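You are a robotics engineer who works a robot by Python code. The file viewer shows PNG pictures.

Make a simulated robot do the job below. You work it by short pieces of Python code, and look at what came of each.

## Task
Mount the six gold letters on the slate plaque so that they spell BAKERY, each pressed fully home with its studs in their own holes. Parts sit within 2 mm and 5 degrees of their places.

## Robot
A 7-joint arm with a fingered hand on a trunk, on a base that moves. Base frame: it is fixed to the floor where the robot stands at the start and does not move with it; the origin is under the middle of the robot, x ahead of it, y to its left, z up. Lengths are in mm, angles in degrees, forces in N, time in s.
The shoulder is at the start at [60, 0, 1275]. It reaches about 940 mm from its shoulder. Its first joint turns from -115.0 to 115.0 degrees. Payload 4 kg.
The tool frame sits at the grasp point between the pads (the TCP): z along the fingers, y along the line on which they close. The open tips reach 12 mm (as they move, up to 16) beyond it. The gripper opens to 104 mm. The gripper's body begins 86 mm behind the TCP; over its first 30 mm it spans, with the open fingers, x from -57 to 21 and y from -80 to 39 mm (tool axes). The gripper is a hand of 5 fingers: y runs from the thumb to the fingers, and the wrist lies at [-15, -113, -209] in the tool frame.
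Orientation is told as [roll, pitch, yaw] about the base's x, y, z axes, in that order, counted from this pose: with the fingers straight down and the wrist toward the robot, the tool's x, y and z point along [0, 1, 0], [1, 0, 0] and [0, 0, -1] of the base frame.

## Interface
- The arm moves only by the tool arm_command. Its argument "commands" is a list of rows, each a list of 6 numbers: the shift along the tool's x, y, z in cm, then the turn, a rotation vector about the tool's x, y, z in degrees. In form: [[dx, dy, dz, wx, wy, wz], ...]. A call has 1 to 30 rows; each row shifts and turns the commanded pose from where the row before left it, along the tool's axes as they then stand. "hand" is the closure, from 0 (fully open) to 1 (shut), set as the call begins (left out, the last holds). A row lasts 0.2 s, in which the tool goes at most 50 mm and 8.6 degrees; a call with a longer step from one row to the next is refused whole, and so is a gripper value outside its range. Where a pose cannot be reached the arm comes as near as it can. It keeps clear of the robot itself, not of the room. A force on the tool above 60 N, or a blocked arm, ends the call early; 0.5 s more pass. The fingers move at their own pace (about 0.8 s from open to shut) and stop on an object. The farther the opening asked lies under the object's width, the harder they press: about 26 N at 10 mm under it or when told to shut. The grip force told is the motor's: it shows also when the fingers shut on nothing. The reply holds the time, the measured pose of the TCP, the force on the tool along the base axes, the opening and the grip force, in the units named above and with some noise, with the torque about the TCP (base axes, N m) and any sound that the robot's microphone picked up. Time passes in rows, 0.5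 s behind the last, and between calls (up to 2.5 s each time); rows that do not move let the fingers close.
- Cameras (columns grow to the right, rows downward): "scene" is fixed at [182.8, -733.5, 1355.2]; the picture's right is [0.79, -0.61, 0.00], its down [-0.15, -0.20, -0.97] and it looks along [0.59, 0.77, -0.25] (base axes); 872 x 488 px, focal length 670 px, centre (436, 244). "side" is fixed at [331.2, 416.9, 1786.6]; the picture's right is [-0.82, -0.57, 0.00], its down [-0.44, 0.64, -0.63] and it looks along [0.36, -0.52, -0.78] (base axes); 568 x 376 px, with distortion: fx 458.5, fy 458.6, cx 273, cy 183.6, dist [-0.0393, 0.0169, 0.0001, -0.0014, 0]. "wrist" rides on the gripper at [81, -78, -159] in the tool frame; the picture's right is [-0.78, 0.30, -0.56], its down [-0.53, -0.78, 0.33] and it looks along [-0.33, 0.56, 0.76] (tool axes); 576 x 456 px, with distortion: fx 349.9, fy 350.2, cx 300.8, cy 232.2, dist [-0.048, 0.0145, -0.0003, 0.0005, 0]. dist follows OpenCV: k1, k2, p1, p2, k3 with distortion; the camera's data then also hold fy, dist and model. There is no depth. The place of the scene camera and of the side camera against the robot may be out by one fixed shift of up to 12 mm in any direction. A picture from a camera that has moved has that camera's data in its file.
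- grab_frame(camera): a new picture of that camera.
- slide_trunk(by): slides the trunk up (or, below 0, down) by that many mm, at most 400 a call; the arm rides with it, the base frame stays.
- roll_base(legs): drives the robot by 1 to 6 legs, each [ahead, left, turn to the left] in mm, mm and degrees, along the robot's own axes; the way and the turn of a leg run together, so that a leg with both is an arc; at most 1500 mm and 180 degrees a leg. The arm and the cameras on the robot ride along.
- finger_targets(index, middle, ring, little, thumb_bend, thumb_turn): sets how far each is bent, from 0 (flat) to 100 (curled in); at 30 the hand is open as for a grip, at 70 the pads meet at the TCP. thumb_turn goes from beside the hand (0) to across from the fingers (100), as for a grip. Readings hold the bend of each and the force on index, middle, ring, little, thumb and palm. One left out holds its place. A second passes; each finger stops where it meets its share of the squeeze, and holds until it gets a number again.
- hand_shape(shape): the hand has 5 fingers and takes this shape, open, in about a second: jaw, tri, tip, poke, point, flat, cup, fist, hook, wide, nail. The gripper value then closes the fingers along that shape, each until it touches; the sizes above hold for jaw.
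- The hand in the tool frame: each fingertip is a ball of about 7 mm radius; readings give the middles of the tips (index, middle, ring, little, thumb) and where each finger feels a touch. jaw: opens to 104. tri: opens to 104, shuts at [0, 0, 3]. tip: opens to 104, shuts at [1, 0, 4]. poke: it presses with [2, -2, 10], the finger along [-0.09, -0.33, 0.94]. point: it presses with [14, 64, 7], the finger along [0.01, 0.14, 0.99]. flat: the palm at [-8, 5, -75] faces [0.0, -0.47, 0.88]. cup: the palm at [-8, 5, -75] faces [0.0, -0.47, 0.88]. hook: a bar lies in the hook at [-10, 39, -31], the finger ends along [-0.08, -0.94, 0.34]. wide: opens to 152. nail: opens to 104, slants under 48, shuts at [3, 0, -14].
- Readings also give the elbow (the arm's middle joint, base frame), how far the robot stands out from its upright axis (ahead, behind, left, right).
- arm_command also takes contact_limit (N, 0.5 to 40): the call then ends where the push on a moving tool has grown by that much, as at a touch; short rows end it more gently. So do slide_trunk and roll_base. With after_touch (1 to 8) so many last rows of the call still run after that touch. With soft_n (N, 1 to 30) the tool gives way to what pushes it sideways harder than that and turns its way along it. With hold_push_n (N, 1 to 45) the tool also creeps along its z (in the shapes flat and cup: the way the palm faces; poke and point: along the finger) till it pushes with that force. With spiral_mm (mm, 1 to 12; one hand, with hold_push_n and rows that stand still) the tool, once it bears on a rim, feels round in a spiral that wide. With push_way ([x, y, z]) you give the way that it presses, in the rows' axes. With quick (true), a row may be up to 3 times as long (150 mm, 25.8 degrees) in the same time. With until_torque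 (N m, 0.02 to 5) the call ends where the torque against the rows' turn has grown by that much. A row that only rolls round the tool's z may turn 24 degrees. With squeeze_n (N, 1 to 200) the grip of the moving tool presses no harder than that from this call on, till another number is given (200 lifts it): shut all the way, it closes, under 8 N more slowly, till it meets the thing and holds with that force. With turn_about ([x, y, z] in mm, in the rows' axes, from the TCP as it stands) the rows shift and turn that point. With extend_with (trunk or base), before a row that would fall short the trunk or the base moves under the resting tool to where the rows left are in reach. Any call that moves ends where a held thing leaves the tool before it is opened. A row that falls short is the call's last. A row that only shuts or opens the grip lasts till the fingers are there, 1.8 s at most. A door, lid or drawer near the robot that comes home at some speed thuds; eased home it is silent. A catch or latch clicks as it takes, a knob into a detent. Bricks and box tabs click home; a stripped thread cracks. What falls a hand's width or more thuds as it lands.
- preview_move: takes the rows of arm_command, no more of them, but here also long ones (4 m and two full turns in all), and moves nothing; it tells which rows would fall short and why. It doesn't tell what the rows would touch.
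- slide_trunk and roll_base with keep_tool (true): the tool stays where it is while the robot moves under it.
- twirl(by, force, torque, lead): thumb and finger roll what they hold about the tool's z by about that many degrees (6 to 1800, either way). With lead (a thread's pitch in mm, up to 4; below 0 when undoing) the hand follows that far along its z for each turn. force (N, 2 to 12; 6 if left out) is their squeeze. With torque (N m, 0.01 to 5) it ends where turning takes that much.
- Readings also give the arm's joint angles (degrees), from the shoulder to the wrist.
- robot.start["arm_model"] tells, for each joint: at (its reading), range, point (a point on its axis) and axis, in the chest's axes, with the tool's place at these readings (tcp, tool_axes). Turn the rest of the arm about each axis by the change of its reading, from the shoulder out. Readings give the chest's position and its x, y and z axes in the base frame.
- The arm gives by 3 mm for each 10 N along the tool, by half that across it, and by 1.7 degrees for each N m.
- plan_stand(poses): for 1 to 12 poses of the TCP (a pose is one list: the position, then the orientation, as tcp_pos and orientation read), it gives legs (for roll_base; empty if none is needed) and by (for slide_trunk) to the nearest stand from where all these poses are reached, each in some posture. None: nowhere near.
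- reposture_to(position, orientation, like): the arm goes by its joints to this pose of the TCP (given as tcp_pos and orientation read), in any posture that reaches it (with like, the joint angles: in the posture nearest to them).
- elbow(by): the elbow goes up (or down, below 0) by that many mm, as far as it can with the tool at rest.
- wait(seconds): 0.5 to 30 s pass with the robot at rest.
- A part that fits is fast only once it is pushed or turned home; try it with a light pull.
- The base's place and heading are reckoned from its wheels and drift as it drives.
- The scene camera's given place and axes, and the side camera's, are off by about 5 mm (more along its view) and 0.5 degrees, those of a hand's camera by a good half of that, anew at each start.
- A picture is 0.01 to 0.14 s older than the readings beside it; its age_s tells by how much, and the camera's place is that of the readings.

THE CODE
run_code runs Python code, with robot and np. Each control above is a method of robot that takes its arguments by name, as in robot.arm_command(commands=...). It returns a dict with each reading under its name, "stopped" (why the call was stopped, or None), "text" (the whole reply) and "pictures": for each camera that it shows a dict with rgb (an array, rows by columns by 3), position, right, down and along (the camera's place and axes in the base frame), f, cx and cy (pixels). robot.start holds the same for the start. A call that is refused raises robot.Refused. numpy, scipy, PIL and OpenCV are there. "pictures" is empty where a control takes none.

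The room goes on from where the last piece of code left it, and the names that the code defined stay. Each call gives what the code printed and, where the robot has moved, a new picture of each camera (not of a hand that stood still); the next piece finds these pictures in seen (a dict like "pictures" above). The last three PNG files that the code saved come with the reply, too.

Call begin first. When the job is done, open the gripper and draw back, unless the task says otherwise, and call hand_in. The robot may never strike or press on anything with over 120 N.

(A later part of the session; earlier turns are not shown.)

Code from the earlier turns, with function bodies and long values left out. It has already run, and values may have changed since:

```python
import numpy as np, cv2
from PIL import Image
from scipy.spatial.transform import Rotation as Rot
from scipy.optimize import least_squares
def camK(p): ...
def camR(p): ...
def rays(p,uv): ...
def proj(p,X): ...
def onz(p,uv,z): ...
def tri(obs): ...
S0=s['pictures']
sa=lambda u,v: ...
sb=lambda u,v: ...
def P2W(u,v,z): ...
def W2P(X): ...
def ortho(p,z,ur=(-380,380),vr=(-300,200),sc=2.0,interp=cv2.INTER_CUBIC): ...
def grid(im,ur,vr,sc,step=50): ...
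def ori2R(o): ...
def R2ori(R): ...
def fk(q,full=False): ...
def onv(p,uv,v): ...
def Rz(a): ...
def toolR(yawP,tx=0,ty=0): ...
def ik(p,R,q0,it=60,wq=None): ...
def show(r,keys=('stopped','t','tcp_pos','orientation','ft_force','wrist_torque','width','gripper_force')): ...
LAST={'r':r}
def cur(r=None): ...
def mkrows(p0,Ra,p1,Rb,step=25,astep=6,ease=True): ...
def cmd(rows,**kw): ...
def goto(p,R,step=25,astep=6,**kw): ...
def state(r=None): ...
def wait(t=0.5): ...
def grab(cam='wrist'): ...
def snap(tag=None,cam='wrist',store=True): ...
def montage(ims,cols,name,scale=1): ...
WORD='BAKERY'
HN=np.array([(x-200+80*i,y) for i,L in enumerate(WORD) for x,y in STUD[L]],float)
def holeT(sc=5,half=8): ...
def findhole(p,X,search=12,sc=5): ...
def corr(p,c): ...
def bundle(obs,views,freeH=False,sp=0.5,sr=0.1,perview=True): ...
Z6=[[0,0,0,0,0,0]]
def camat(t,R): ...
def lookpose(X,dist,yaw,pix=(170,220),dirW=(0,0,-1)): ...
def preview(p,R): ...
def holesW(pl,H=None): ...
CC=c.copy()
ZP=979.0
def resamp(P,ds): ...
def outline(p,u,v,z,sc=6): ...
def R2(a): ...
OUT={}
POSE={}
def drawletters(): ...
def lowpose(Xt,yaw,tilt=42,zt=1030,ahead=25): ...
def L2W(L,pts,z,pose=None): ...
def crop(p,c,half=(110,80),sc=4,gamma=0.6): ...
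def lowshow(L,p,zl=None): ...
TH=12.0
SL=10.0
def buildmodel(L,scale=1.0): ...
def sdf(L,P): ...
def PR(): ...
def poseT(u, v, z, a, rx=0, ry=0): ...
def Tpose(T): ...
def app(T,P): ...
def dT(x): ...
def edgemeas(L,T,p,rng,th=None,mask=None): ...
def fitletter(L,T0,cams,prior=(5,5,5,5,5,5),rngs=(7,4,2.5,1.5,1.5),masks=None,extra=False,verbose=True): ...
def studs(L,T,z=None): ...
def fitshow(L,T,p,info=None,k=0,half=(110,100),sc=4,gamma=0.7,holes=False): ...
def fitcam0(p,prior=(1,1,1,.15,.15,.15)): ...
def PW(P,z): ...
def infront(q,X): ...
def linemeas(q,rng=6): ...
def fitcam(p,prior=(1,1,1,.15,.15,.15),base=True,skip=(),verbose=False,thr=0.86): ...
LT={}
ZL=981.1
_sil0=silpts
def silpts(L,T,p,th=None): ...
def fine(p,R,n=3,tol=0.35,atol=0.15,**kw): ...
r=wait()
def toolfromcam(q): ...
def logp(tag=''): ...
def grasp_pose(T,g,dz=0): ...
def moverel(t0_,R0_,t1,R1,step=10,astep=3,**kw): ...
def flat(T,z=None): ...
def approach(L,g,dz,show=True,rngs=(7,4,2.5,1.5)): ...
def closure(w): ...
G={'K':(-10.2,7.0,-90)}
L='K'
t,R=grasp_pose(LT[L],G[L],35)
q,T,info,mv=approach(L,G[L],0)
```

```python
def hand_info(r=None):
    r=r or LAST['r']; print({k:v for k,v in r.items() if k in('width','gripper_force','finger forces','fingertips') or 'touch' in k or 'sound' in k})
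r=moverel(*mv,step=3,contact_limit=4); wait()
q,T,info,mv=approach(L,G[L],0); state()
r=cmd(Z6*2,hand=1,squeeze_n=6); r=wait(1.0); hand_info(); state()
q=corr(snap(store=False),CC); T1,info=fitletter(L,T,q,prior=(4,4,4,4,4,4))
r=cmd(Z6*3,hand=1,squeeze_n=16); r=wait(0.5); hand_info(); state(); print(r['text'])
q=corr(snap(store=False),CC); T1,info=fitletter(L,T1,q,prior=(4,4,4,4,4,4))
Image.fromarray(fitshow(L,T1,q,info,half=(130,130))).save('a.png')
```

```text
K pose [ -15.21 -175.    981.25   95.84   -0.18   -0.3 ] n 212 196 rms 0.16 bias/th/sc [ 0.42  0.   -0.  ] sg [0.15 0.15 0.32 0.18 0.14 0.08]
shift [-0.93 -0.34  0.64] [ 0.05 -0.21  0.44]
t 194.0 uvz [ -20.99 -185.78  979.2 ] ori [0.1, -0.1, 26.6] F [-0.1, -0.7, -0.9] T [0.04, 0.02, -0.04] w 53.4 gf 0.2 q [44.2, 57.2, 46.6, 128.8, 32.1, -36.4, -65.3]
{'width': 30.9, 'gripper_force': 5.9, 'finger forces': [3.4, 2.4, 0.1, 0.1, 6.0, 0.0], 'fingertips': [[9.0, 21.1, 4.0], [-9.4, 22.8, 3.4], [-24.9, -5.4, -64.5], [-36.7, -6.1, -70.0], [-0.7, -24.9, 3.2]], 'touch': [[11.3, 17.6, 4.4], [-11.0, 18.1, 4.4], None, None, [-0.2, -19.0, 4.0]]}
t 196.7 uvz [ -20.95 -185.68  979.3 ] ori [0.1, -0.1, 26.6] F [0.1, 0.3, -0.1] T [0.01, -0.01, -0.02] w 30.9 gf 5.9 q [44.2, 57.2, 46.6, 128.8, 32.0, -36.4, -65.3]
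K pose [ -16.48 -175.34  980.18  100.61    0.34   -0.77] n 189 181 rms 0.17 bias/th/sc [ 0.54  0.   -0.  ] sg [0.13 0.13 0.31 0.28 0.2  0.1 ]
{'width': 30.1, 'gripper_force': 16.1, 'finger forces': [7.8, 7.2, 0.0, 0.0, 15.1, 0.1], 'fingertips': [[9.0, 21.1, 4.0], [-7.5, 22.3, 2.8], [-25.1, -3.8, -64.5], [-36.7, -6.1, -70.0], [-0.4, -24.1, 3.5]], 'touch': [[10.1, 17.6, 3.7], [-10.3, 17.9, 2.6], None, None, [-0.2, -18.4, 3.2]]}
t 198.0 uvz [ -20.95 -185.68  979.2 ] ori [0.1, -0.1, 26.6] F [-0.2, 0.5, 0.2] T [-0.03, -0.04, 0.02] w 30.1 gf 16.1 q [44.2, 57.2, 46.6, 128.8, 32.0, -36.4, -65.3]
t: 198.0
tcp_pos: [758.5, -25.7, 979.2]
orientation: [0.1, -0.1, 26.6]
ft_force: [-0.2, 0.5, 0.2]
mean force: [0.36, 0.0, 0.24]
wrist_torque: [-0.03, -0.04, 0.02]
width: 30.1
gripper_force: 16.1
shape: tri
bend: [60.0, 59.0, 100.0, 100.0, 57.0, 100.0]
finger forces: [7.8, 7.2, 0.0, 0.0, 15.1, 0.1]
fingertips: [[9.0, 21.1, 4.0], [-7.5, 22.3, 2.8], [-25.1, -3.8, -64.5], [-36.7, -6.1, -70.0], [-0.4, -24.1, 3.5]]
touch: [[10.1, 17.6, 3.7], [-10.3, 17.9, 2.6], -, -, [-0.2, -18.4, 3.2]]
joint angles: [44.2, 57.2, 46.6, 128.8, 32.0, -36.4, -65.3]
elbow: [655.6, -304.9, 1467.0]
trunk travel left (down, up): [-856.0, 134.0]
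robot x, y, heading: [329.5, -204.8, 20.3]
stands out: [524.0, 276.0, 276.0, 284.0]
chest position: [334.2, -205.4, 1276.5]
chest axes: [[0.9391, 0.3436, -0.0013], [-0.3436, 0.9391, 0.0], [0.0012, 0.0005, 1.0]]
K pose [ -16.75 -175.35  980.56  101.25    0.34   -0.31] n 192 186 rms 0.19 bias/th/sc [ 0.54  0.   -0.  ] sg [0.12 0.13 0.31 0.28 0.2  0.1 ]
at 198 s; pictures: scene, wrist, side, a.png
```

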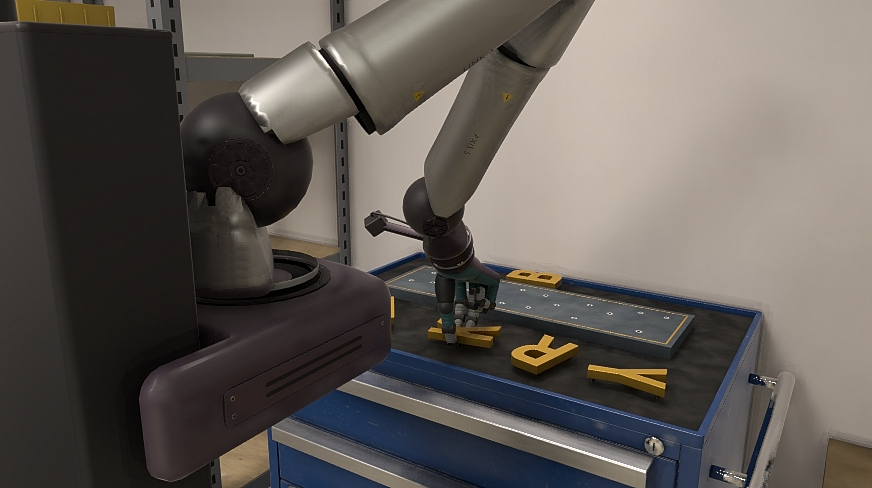

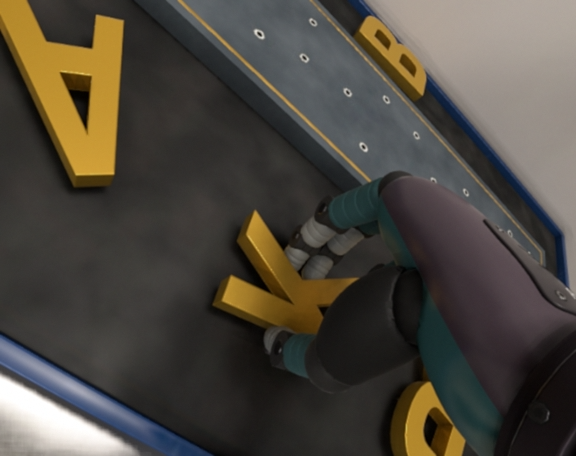

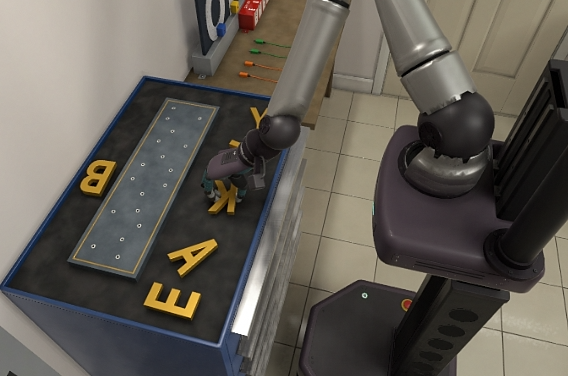

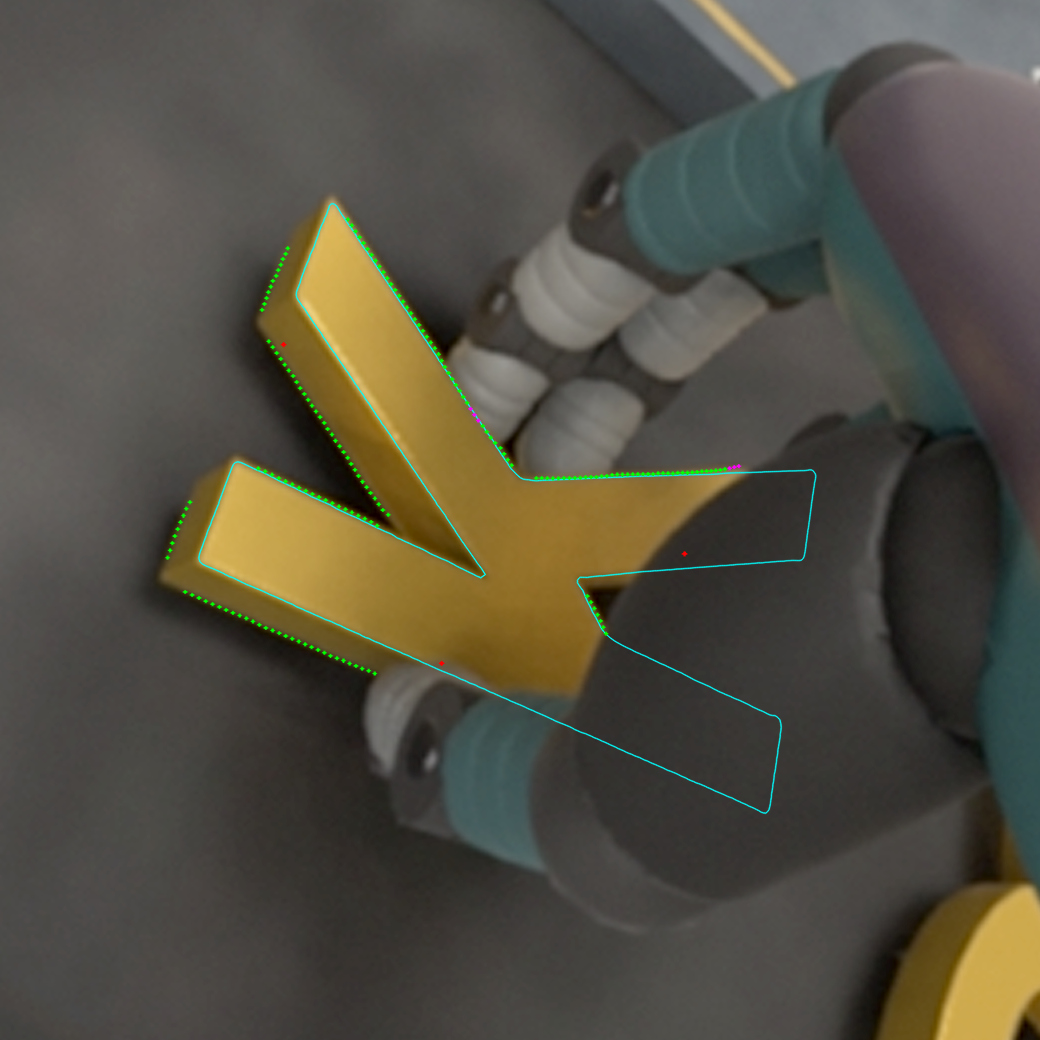

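```python
def Tool(t,R): T=np.eye(4); T[:3,:3]=R; T[:3,3]=t; return T
def inhand(q,T): return np.linalg.inv(Tool(*toolfromcam(q)))@T
def ihs(H): 
    return np.r_[H[:3,3],Rot.from_matrix(np.diag([1,-1,-1.])@H[:3,:3]).as_euler('zyx',degrees=True)]
H=inhand(q,T1); print(ihs(H))
cmd([[0,0,-0.4,0,0,0]]*3+[[0,0,-0.8,0,0,0]]*5); wait(); state(); hand_info()
q=corr(snap(store=False),CC); T1,info=fitletter(L,Tool(*toolfromcam(q))@H,q,prior=(4,4,4,4,4,4)); H=inhand(q,T1); print(ihs(H))
# fixed cameras
def regfixed(p,pts):
    X=np.array([a for a,b in pts]); uv=np.array([b for a,b in pts])
    x=least_squares(lambda x:np.r_[(proj(corr(p,x),X)-uv).ravel(),x/np.array([20,20,20,1,1,1])],np.zeros(6)).x
    return corr(p,x)
side_uv=[(373,744),(471,787),(488,716),(453,605),(557,662),(551,602),(568,535),(531,473),(660,500),(571,417),(683,440),(650,386),(634,323),(742,344),(689,285),(670,233),(695,191),(799,233)]
scene_uv=[(654,171),(566,201),(651,209),(821,203),(702,236),(795,238),(897,250),(1012,240),(929,292),(1103,261),(1032,309),(1147,300),(1280,300),(1215,351),(1359,333),(1482,331),(1585,350),(1476,405)]
FIX={}
for cam,uvs,fn in (('side',side_uv,sb),('scene',scene_uv,sa)):
    p=regfixed(S0[cam],[(P2W(*h,ZP),fn(*uv)) for h,uv in zip(HN,uvs)])
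    # refine on letters + holes
    x=np.zeros(6)
    for rng in (3,1.5,1.5):
        pp=corr(p,x); M={Lx:edgemeas(Lx,poseT(*POSE[Lx][:2],ZL,POSE[Lx][2]),pp,rng) for Lx in WORD}
        # hole centroids
        g=p['rgb'].astype(float).mean(2); hu=[]
        for c_ in proj(pp,PW(HN,ZP)):
            x0,y0=np.round(c_).astype(int); pa=g[y0-5:y0+6,x0-6:x0+7]; w=abs(pa-np.median(pa)); w=np.clip(w-10,0,None); yy,xx=np.mgrid[y0-5:y0+6,x0-6:x0+7]
            hu.append(((w*xx).sum()/w.sum(),(w*yy).sum()/w.sum()))
        hu=np.array(hu)
        def res(y):
            c_=corr(p,y[:6]); o=[((proj(c_,PW(HN,ZP))-hu)/0.15).ravel()]
            for Lx,(X,e,n,bot) in M.items(): o.append((((proj(c_,app(poseT(*POSE[Lx][:2],ZL,POSE[Lx][2]),X))-e)*n).sum(1)+y[6])/1.0)
            return np.concatenate(o)
        so=least_squares(res,np.r_[x,0],loss='soft_l1'); x=so.x[:6]
    FIX[cam]=corr(p,x); print(cam,FIX[cam]['position']-S0[cam]['position'],so.x[6],'hole rms',np.std(so.fun[:36])*.15,'edge rms',np.std(so.fun[36:]),len(so.fun))
    for Lx in WORD: 
        Tq,_=fitletter(Lx,poseT(*POSE[Lx][:2],ZL,POSE[Lx][2]),FIX[cam],prior=(3,3,.05,.05,.05,3),rngs=(2,1.5),verbose=False); print(' ',Lx,Tpose(Tq)[[0,1,3]]-POSE[Lx],_['n'],round(_['rms'],2))
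def fixsnap(cam,n=2):
    q=dict(FIX[cam]); q['rgb']=np.mean([robot.grab_frame(camera=cam)['pictures'][cam]['rgb'] for i in range(n)],0).round().astype(np.uint8); return q
```

```text
[ -6.42   9.62  -0.36 -85.03   0.55  -0.25]
t 200.7 uvz [ -19.79 -186.   1030.2 ] ori [0.1, -0.1, 26.6] F [0.2, -0.4, -0.6] T [-0.02, -0.01, 0.0] w 30.0 gf 15.5 q [44.7, 44.4, 48.6, 130.8, 40.9, -28.0, -66.2]
{'width': 30.0, 'gripper_force': 15.5, 'finger forces': [8.3, 6.7, 0.0, 0.0, 15.4, 0.0], 'fingertips': [[9.0, 21.1, 4.0], [-7.5, 22.3, 2.8], [-25.1, -3.8, -64.5], [-36.7, -6.1, -70.0], [1.3, -23.6, 2.9]], 'touch': [[11.0, 17.4, 3.9], [-9.7, 18.5, 2.7], None, None, [2.6, -19.1, 3.4]]}
K pose [ -15.83 -176.27 1030.98   99.38    0.56    0.47] n 191 185 rms 0.21 bias/th/sc [ 0.32 -0.    0.  ] sg [0.13 0.15 0.34 0.29 0.22 0.11]
[ -6.01   9.59   0.09 -86.91  -0.18  -0.48]
side [-9.51 -2.09 -2.33] 0.1540585941299178 hole rms 0.10085311244582627 edge rms 0.11181200627436777 897
  B [ 0.21  0.53 -0.02] 169 0.16
  A [ 0.68  0.01 -0.08] 122 0.06
  K [ 0.13 -0.08  0.07] 149 0.09
  E [ 0.22  0.28 -0.12] 160 0.08
  R [ 0.1  -0.13 -0.12] 158 0.07
  Y [ 0.33  0.39 -0.45] 101 0.08
scene [-5.82 -1.38 -0.44] -0.09432486737418984 hole rms 0.5642614047274994 edge rms 0.6100276215098388 1458
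  B [-1.71  1.28 -3.78] 267 0.26
  A [0.51 0.02 0.13] 207 0.1
  K [-0.33 -0.05 -0.65] 242 0.13
  E [ 0.55  0.39 -0.54] 229 0.11
  R [ 0.02 -0.05  0.17] 276 0.09
  Y [ 0.28  0.19 -0.15] 202 0.07
at 201 s; pictures: scene, wrist, side
```

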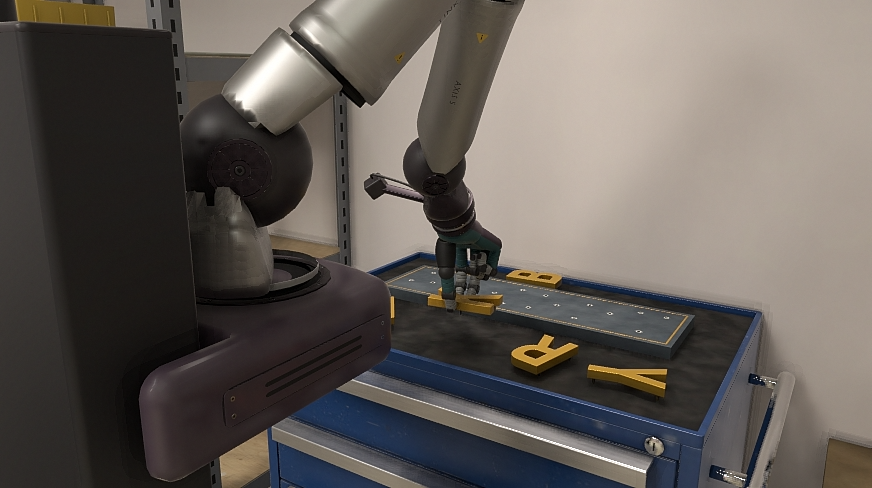

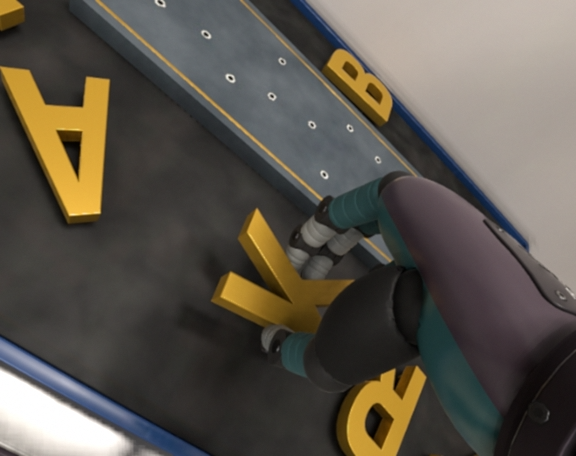

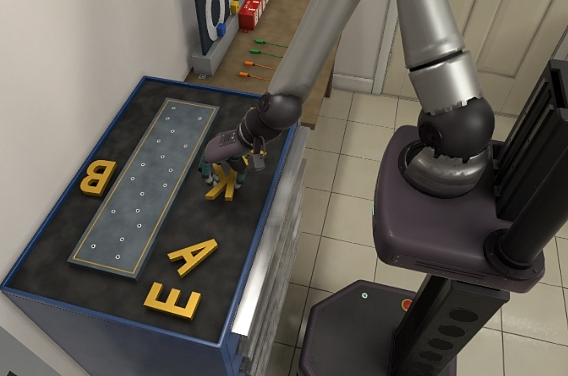

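```python
def target(L,h):  # h: stud tips above the plaque top
    return poseT(-200+80*WORD.index(L),0,ZP+TH+SL+h,0)
def toolfor(L,H,h):
    T=target(L,h)@np.linalg.inv(H); return T[:3,3],T[:3,:3]
t,R=toolfor(L,H,20); print(preview(t,R))
goto(t+[0,0,10],R,step=15,astep=4); goto(t,R); wait(); state(); hand_info(); print(LAST['r']['elbow'],W2P(LAST['r']['elbow']))
def studerr(L,T):
    S=studs(L,T); i=WORD.index(L); return np.c_[W2P(S)-HN[3*i:3*i+3],S[:,2]-ZP]
def measure(L,H,prior=(3,3,3,3,3,3),rngs=(5,2.5,1.5,1.5),fixed=False,pic=True):
    q=fitcam(snap(store=False)); Tt=Tool(*toolfromcam(q))
    T,info=fitletter(L,Tt@H,q,prior=prior,rngs=rngs)
    print(' cam',q['fit']['holes'],q['fit']['nl'],round(q['fit']['rms'],2),'inhand',ihs(inhand(q,T)),'\n studerr',studerr(L,T).ravel())
    ims=[fitshow(L,T,q,info,half=(130,115),sc=3)]
    if fixed:
        cs=[fixsnap('scene'),fixsnap('side')]
        T2,inf2=fitletter(L,T,[q]+cs,prior=prior,rngs=(2,1.5,1.2)); print(' joint n',[len(m[0]) for m in inf2['M']],'studerr',studerr(L,T2).ravel())
        ims+=[fitshow(L,T2,cs[0],inf2,1,half=(65,57),sc=6),fitshow(L,T2,cs[1],inf2,2,half=(49,43),sc=8)]
    if pic: montage(ims,2,'a.png')
    return q,T,Tt
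q,T,Tt=measure(L,H,fixed=True); H=inhand(q,T)
```

```text
every row is in reach
fingertips at the last pose, as now bent (base frame): [[943.0, 51.0, 1018.0], [927.0, 45.0, 1019.0], [904.0, 65.0, 1087.0], [892.0, 63.0, 1092.0], [922.0, 92.0, 1020.0]]
t 207.7 uvz [ -50.86    7.1  1021.4 ] ori [-0.4, 0.6, -72.8] F [0.1, -0.7, -0.6] T [-0.03, -0.02, -0.04] w 29.3 gf 15.5 q [4.0, 71.2, 42.3, 59.6, 107.6, -89.1, -44.2]
{'width': 29.3, 'gripper_force': 15.5, 'finger forces': [8.3, 7.5, 0.1, 0.1, 15.2, 0.0], 'fingertips': [[9.0, 21.1, 4.0], [-7.5, 22.3, 2.8], [-25.1, -3.8, -64.5], [-36.7, -6.1, -70.0], [0.6, -23.5, 3.6]], 'touch': [[11.7, 17.3, 4.0], [-11.3, 17.8, 3.1], None, None, [0.1, -19.1, 2.2]]}
[705.5, -91.7, 1387.9] [  22.61 -258.26]
K pose [ -40.79   -2.02 1022.94    0.7    -1.19    0.41] n 185 182 rms 0.20 bias/th/sc [-0.02 -0.    0.  ] sg [0.12 0.13 0.3  0.26 0.19 0.09]
 cam [3, 5, 7, 9, 11, 12, 13, 14, 15] 78 0.42 inhand [ -6.12   9.46  -0.76 -86.22   0.84  -0.33] 
 studerr [-0.94 -2.72 22.1  -1.44 -2.31 21.01 -0.45 -2.28 22.67]
K pose [ -40.62   -2.16 1022.48    0.88   -0.7     0.23] n 491 476 rms 0.21 bias/th/sc [-0. -0.  0.] sg [0.03 0.04 0.05 0.09 0.11 0.05]
 joint n [187, 187, 117] studerr [-0.7  -2.74 21.57 -1.33 -2.21 20.93 -0.09 -2.19 21.9 ]
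at 208 s; pictures: scene, wrist, side, a.png
```

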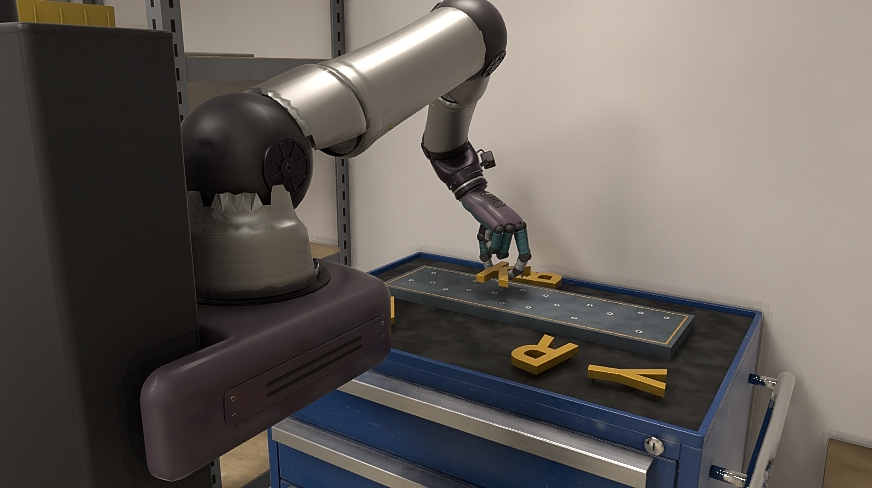

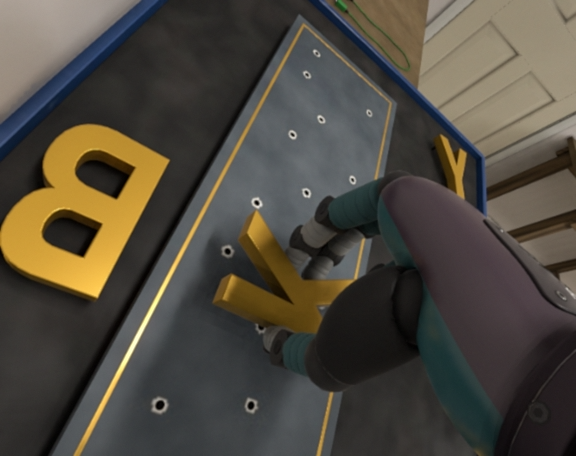

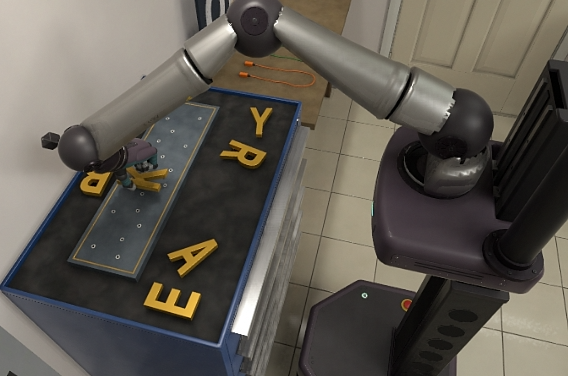

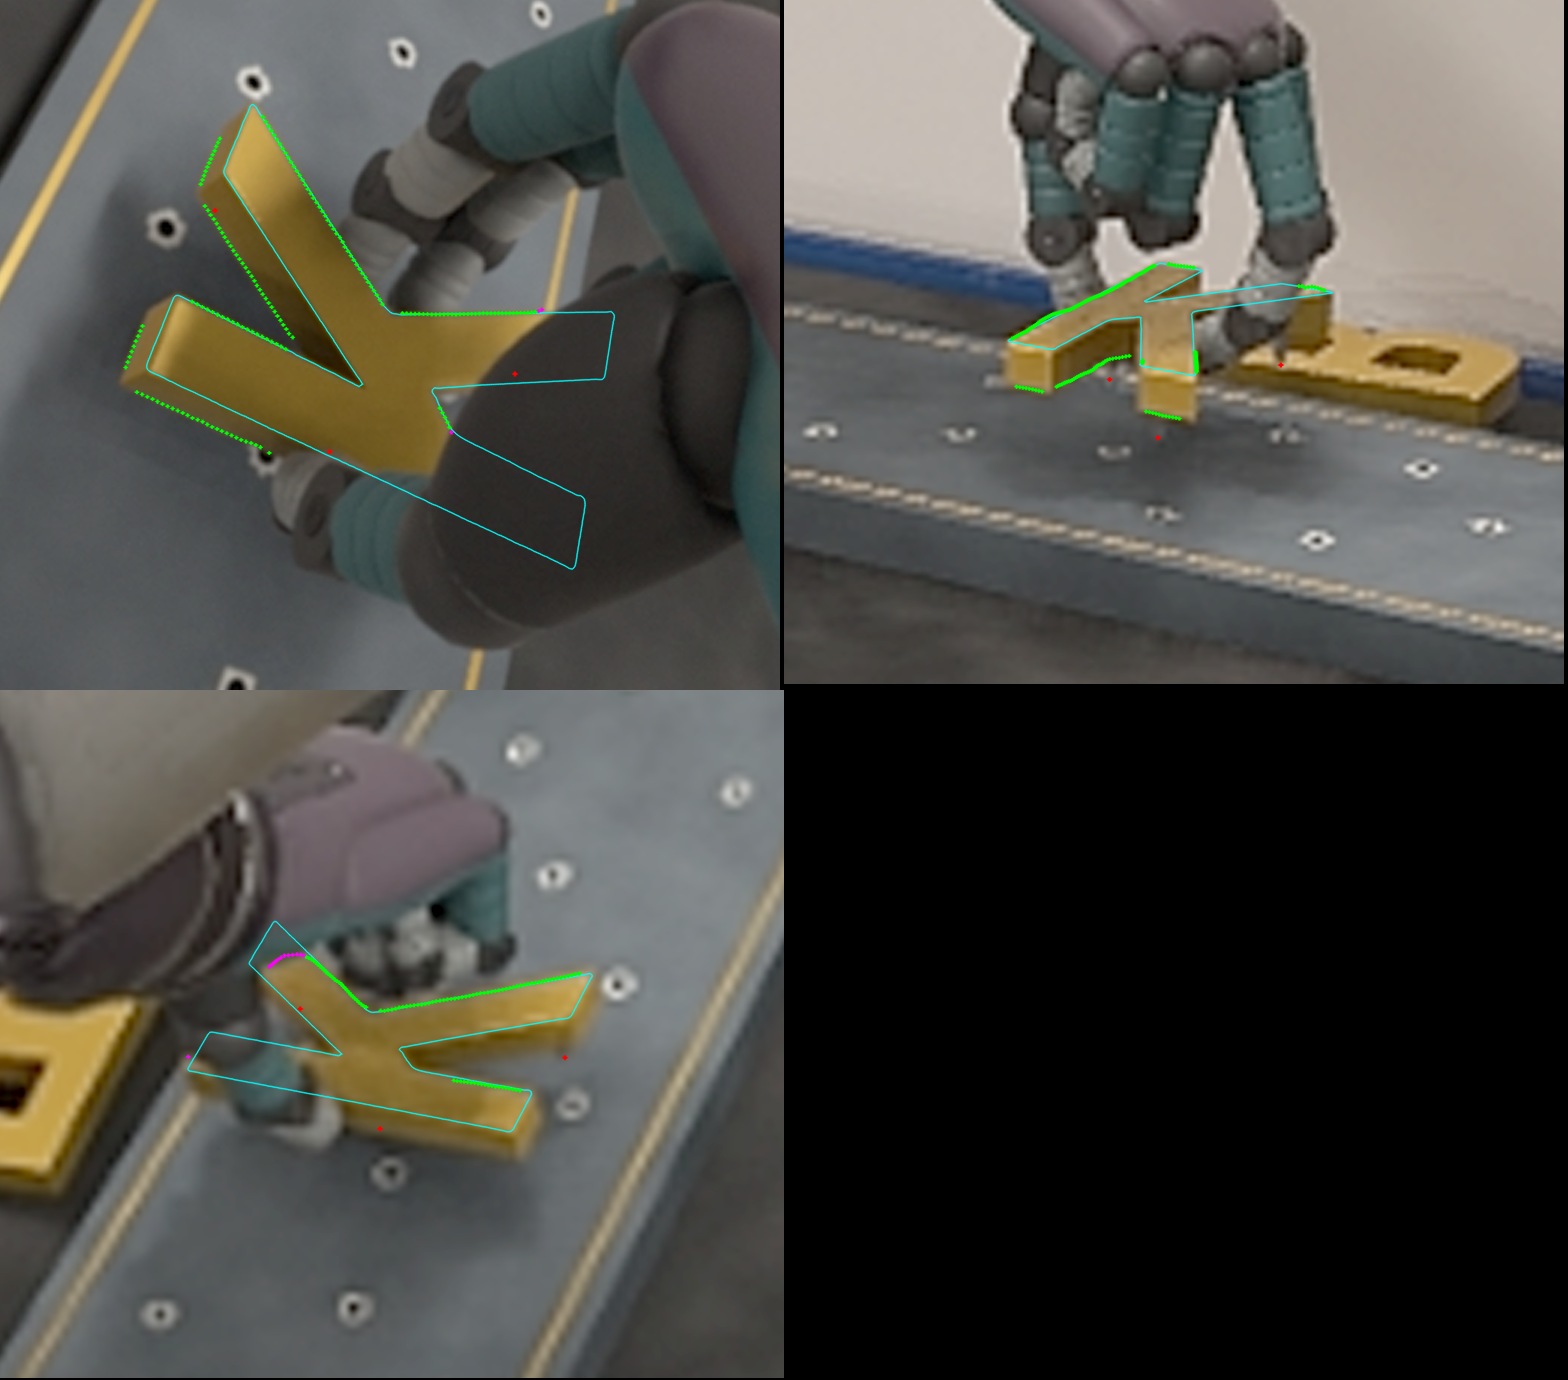

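```python
def measure(L,H,prior=(3,3,3,3,3,3),rngs=(4,2,1.5),fixed=True,pic=True,use=('scene','side')):
    q=fitcam(snap(store=False)); Tt=Tool(*toolfromcam(q))
    T,info=fitletter(L,Tt@H,q,prior=prior,rngs=rngs,verbose=False)
    print('wrist',Tpose(T),'n',info['n'],info['inl'],'holes',len(q['fit']['holes']),q['fit']['nl'],'err',studerr(L,T).ravel())
    ims=[fitshow(L,T,q,info,half=(130,115),sc=3)]
    if fixed:
        cs=[fixsnap(c_,1) for c_ in use]
        T,inf2=fitletter(L,T,[q]+cs,prior=prior,rngs=(2,1.2),verbose=False); print('joint',Tpose(T),[len(m[0]) for m in inf2['M']],inf2['inl'],'err',studerr(L,T).ravel())
        ims+=[fitshow(L,T,c_,inf2,k+1,half=(65,57) if n_=='scene' else (49,43),sc=6 if n_=='scene' else 8) for k,(c_,n_) in enumerate(zip(cs,use))]
    print('  inhand',ihs(inhand(q,T)),'F',LAST['r']['ft_force'])
    if pic: montage(ims,2,'a.png')
    return q,T,Tt
def servo(L,T,Tt,h,gain=1.0,**kw):
    Tn=target(L,h)@np.linalg.inv(T)@Tt
    d=Tn[:3,3]-Tt[:3,3]; rv=Rot.from_matrix(Tt[:3,:3].T@Tn[:3,:3]).as_rotvec()
    return cmd(mkrows(Tt[:3,3],Tt[:3,:3],Tt[:3,3]+gain*d,Tt[:3,:3]@Rot.from_rotvec(rv*gain).as_matrix(),4,1.5)+Z6,**kw)
for h in (6,3,3):
    servo(L,T,Tt,h); q,T,Tt=measure(L,H); H=inhand(q,T)
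```

```text
wrist [ -39.32    0.08 1007.12   -0.08   -0.37    0.13] n 184 179 holes 10 76 err [ 0.63 -0.04  6.17  0.68 -0.09  5.83  0.58 -0.09  6.35]
joint [ -39.17   -0.02 1006.74    0.57    0.84   -0.21] [185, 198, 104] 458 err [0.91 0.1  5.67 0.51 0.44 6.39 1.31 0.45 5.22]
  inhand [ -6.37   9.65  -0.39 -85.72   0.    -0.45] F [0.7, 0.5, 0.1]
wrist [ -41.33    0.33 1004.46   -0.71   -0.92    0.33] n 185 179 holes 10 77 err [-1.45  0.23  3.57 -0.97 -0.22  2.73 -1.95 -0.2   4.03]
joint [ -41.08    0.09 1003.82   -0.04    0.4     0.03] [188, 185, 106] 450 err [-1.09  0.26  2.83 -1.06  0.24  3.09 -1.11  0.24  2.53]
  inhand [ -6.4    9.68  -0.34 -85.65  -0.22  -0.26] F [0.0, -0.4, -0.7]
wrist [ -39.02   -0.06 1004.51   -0.68   -0.98    0.42] n 188 183 holes 8 75 err [ 0.82 -0.2   3.66  1.29 -0.63  2.72  0.35 -0.61  4.09]
joint [ -38.8    -0.24 1003.9    -0.16    0.27    0.28] [189, 185, 105] 459 err [ 1.1  -0.08  3.    1.21 -0.17  3.02  0.99 -0.17  2.64]
  inhand [ -6.3    9.64  -0.42 -85.79  -0.16  -0.07] F [-0.1, -0.2, 0.1]
at 211 s; pictures: scene, wrist, side, a.png
```

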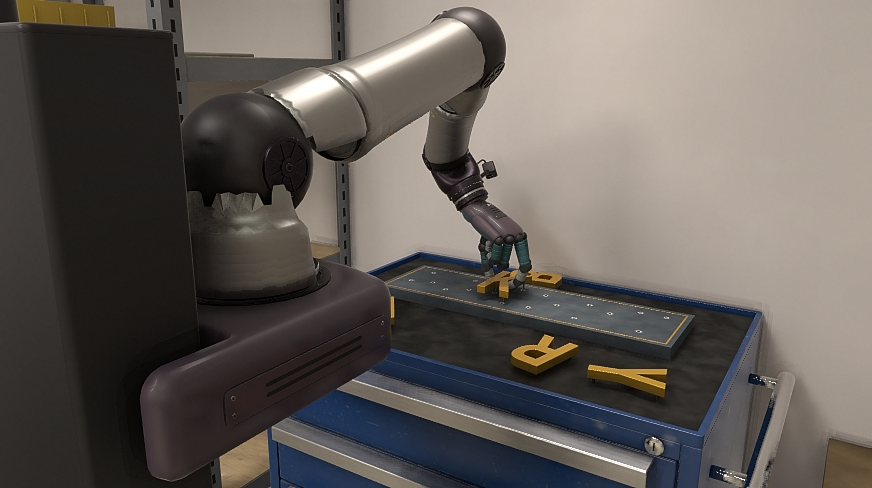

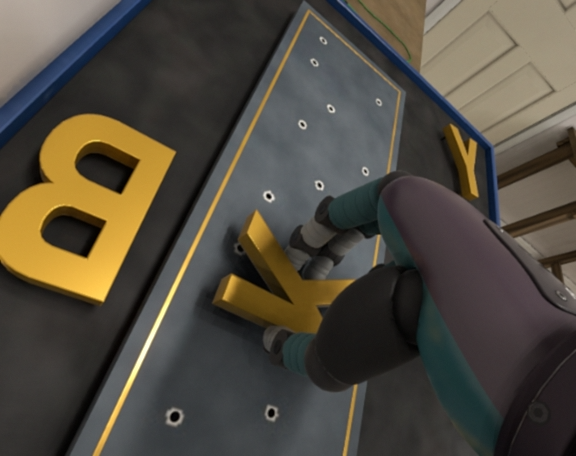

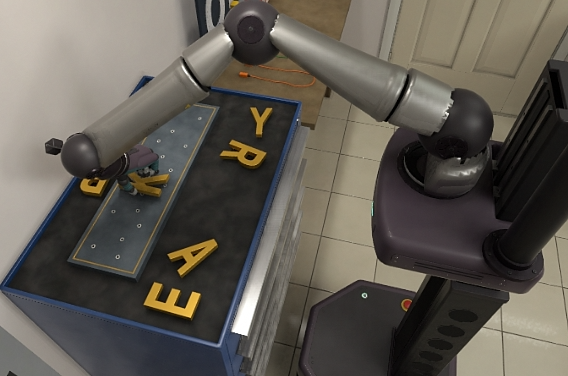

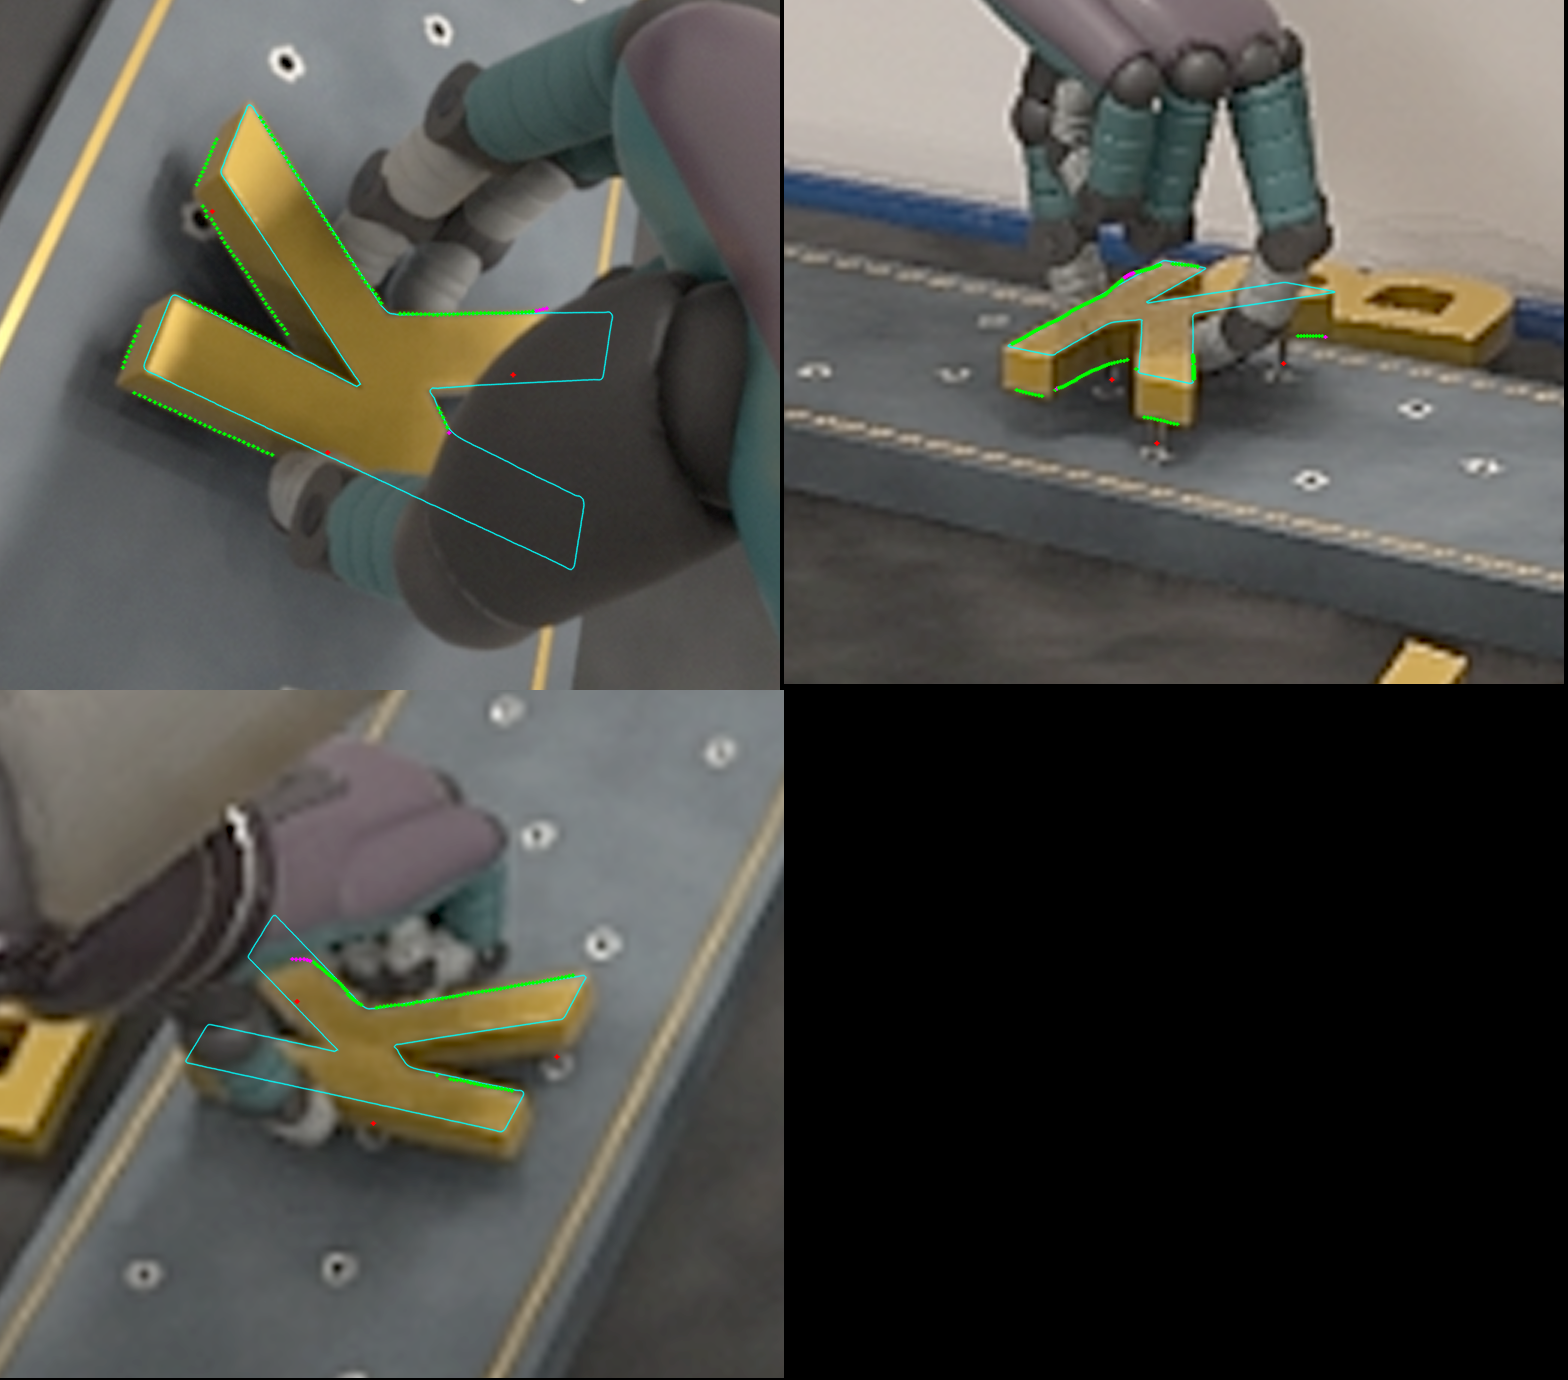

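```python
for i in range(4):
    e=studerr(L,T)
    if np.abs(e[:,:2]).max()<0.45: break
    servo(L,T,Tt,2.2,gain=0.5); q,T,Tt=measure(L,H); H=inhand(q,T)
def down(mm,step=0.7,**kw):
    t,R=cur(); n=int(np.ceil(abs(mm)/step)); d=R.T@np.array([0,0,-mm/n/10])
    return cmd([[float(d[0]),float(d[1]),float(d[2]),0,0,0]]*n,**kw)
r=down(6,contact_limit=3); state(); r=wait(); print(r.get('mean force'))
q,T,Tt=measure(L,H); H=inhand(q,T); hand_info()
```

```text
wrist [ -39.56    0.3  1004.78   -0.72   -1.58    0.09] n 185 178 holes 8 76 err [ 0.41 -0.05  3.81  0.91 -0.51  2.67 -0.09 -0.47  4.87]
joint [ -39.25   -0.05 1003.96    0.     -0.19   -0.2 ] [186, 188, 107] 456 err [ 0.83 -0.13  2.89  0.83 -0.13  2.88  0.83 -0.13  3.15]
  inhand [ -6.39   9.69  -0.38 -85.65  -0.19  -0.24] F [0.0, 0.3, -0.1]
wrist [ -39.6    -0.03 1003.56   -0.74   -1.25    0.24] n 185 178 holes 8 76 err [ 0.31 -0.25  2.64  0.82 -0.72  1.63 -0.21 -0.69  3.38]
joint [ -39.49   -0.17 1003.22   -0.02    0.11   -0.12] [186, 193, 106] 460 err [ 0.55 -0.12  2.18  0.57 -0.13  2.33  0.54 -0.13  2.18]
  inhand [ -6.32   9.58  -0.55 -85.63  -0.22  -0.29] F [0.1, 0.1, -0.7]
wrist [ -39.69   -0.04 1003.56   -0.68   -1.08    0.26] n 186 180 holes 9 76 err [ 0.21 -0.22  2.66  0.68 -0.64  1.75 -0.27 -0.62  3.26]
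joint [ -39.49   -0.23 1003.01   -0.01    0.17   -0.23] [189, 190, 106] 459 err [ 0.59 -0.16  1.94  0.6  -0.16  2.2   0.59 -0.16  1.95]
  inhand [ -6.33   9.59  -0.45 -85.65  -0.21  -0.46] F [-0.9, 0.1, -0.7]
wrist [ -40.07    0.25 1003.42   -0.69   -1.08    0.28] n 185 179 holes 9 75 err [-0.18  0.08  2.52  0.3  -0.36  1.6  -0.66 -0.34  3.12]
joint [ -39.88    0.07 1002.98   -0.05    0.17    0.09] [188, 189, 106] 458 err [0.08 0.15 2.01 0.12 0.12 2.07 0.05 0.12 1.83]
  inhand [ -6.38   9.68  -0.36 -85.71  -0.19  -0.14] F [0.8, -1.1, -0.3]
t 215.5 uvz [-49.75   8.07 996.4 ] ori [-0.2, 0.5, -74.2] F [1.2, -0.5, 0.1] T [-0.05, 0.02, -0.03] w 29.3 gf 15.7 q [3.1, 74.4, 41.5, 57.3, 107.0, -88.3, -43.0]
[0.46, -0.9, 0.0]
wrist [-40.43   0.31 997.68  -0.48  -0.82   0.44] n 181 175 holes 8 73 err [-0.6   0.17 -3.17 -0.27 -0.13 -4.   -0.94 -0.12 -2.85]
joint [-40.19   0.14 997.06  -0.04   0.23   0.22] [182, 196, 107] 469 err [-0.28  0.24 -3.86 -0.25  0.22 -3.84 -0.3   0.22 -4.16]
  inhand [ -6.21   9.76  -0.52 -85.69  -0.56  -0.31] F [0.2, -1.5, -0.2]
{'width': 29.3, 'gripper_force': 15.3, 'finger forces': [8.8, 8.1, 0.0, 0.0, 15.0, 0.0], 'fingertips': [[9.0, 21.1, 4.0], [-7.5, 22.3, 2.8], [-25.1, -3.8, -64.5], [-36.7, -6.1, -70.0], [0.6, -23.5, 3.6]], 'touch': [[10.3, 16.2, 4.4], [-10.4, 17.8, 3.3], None, None, [0.3, -18.9, 2.8]]}
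at 216 s; pictures: scene, wrist, side, a.png
```

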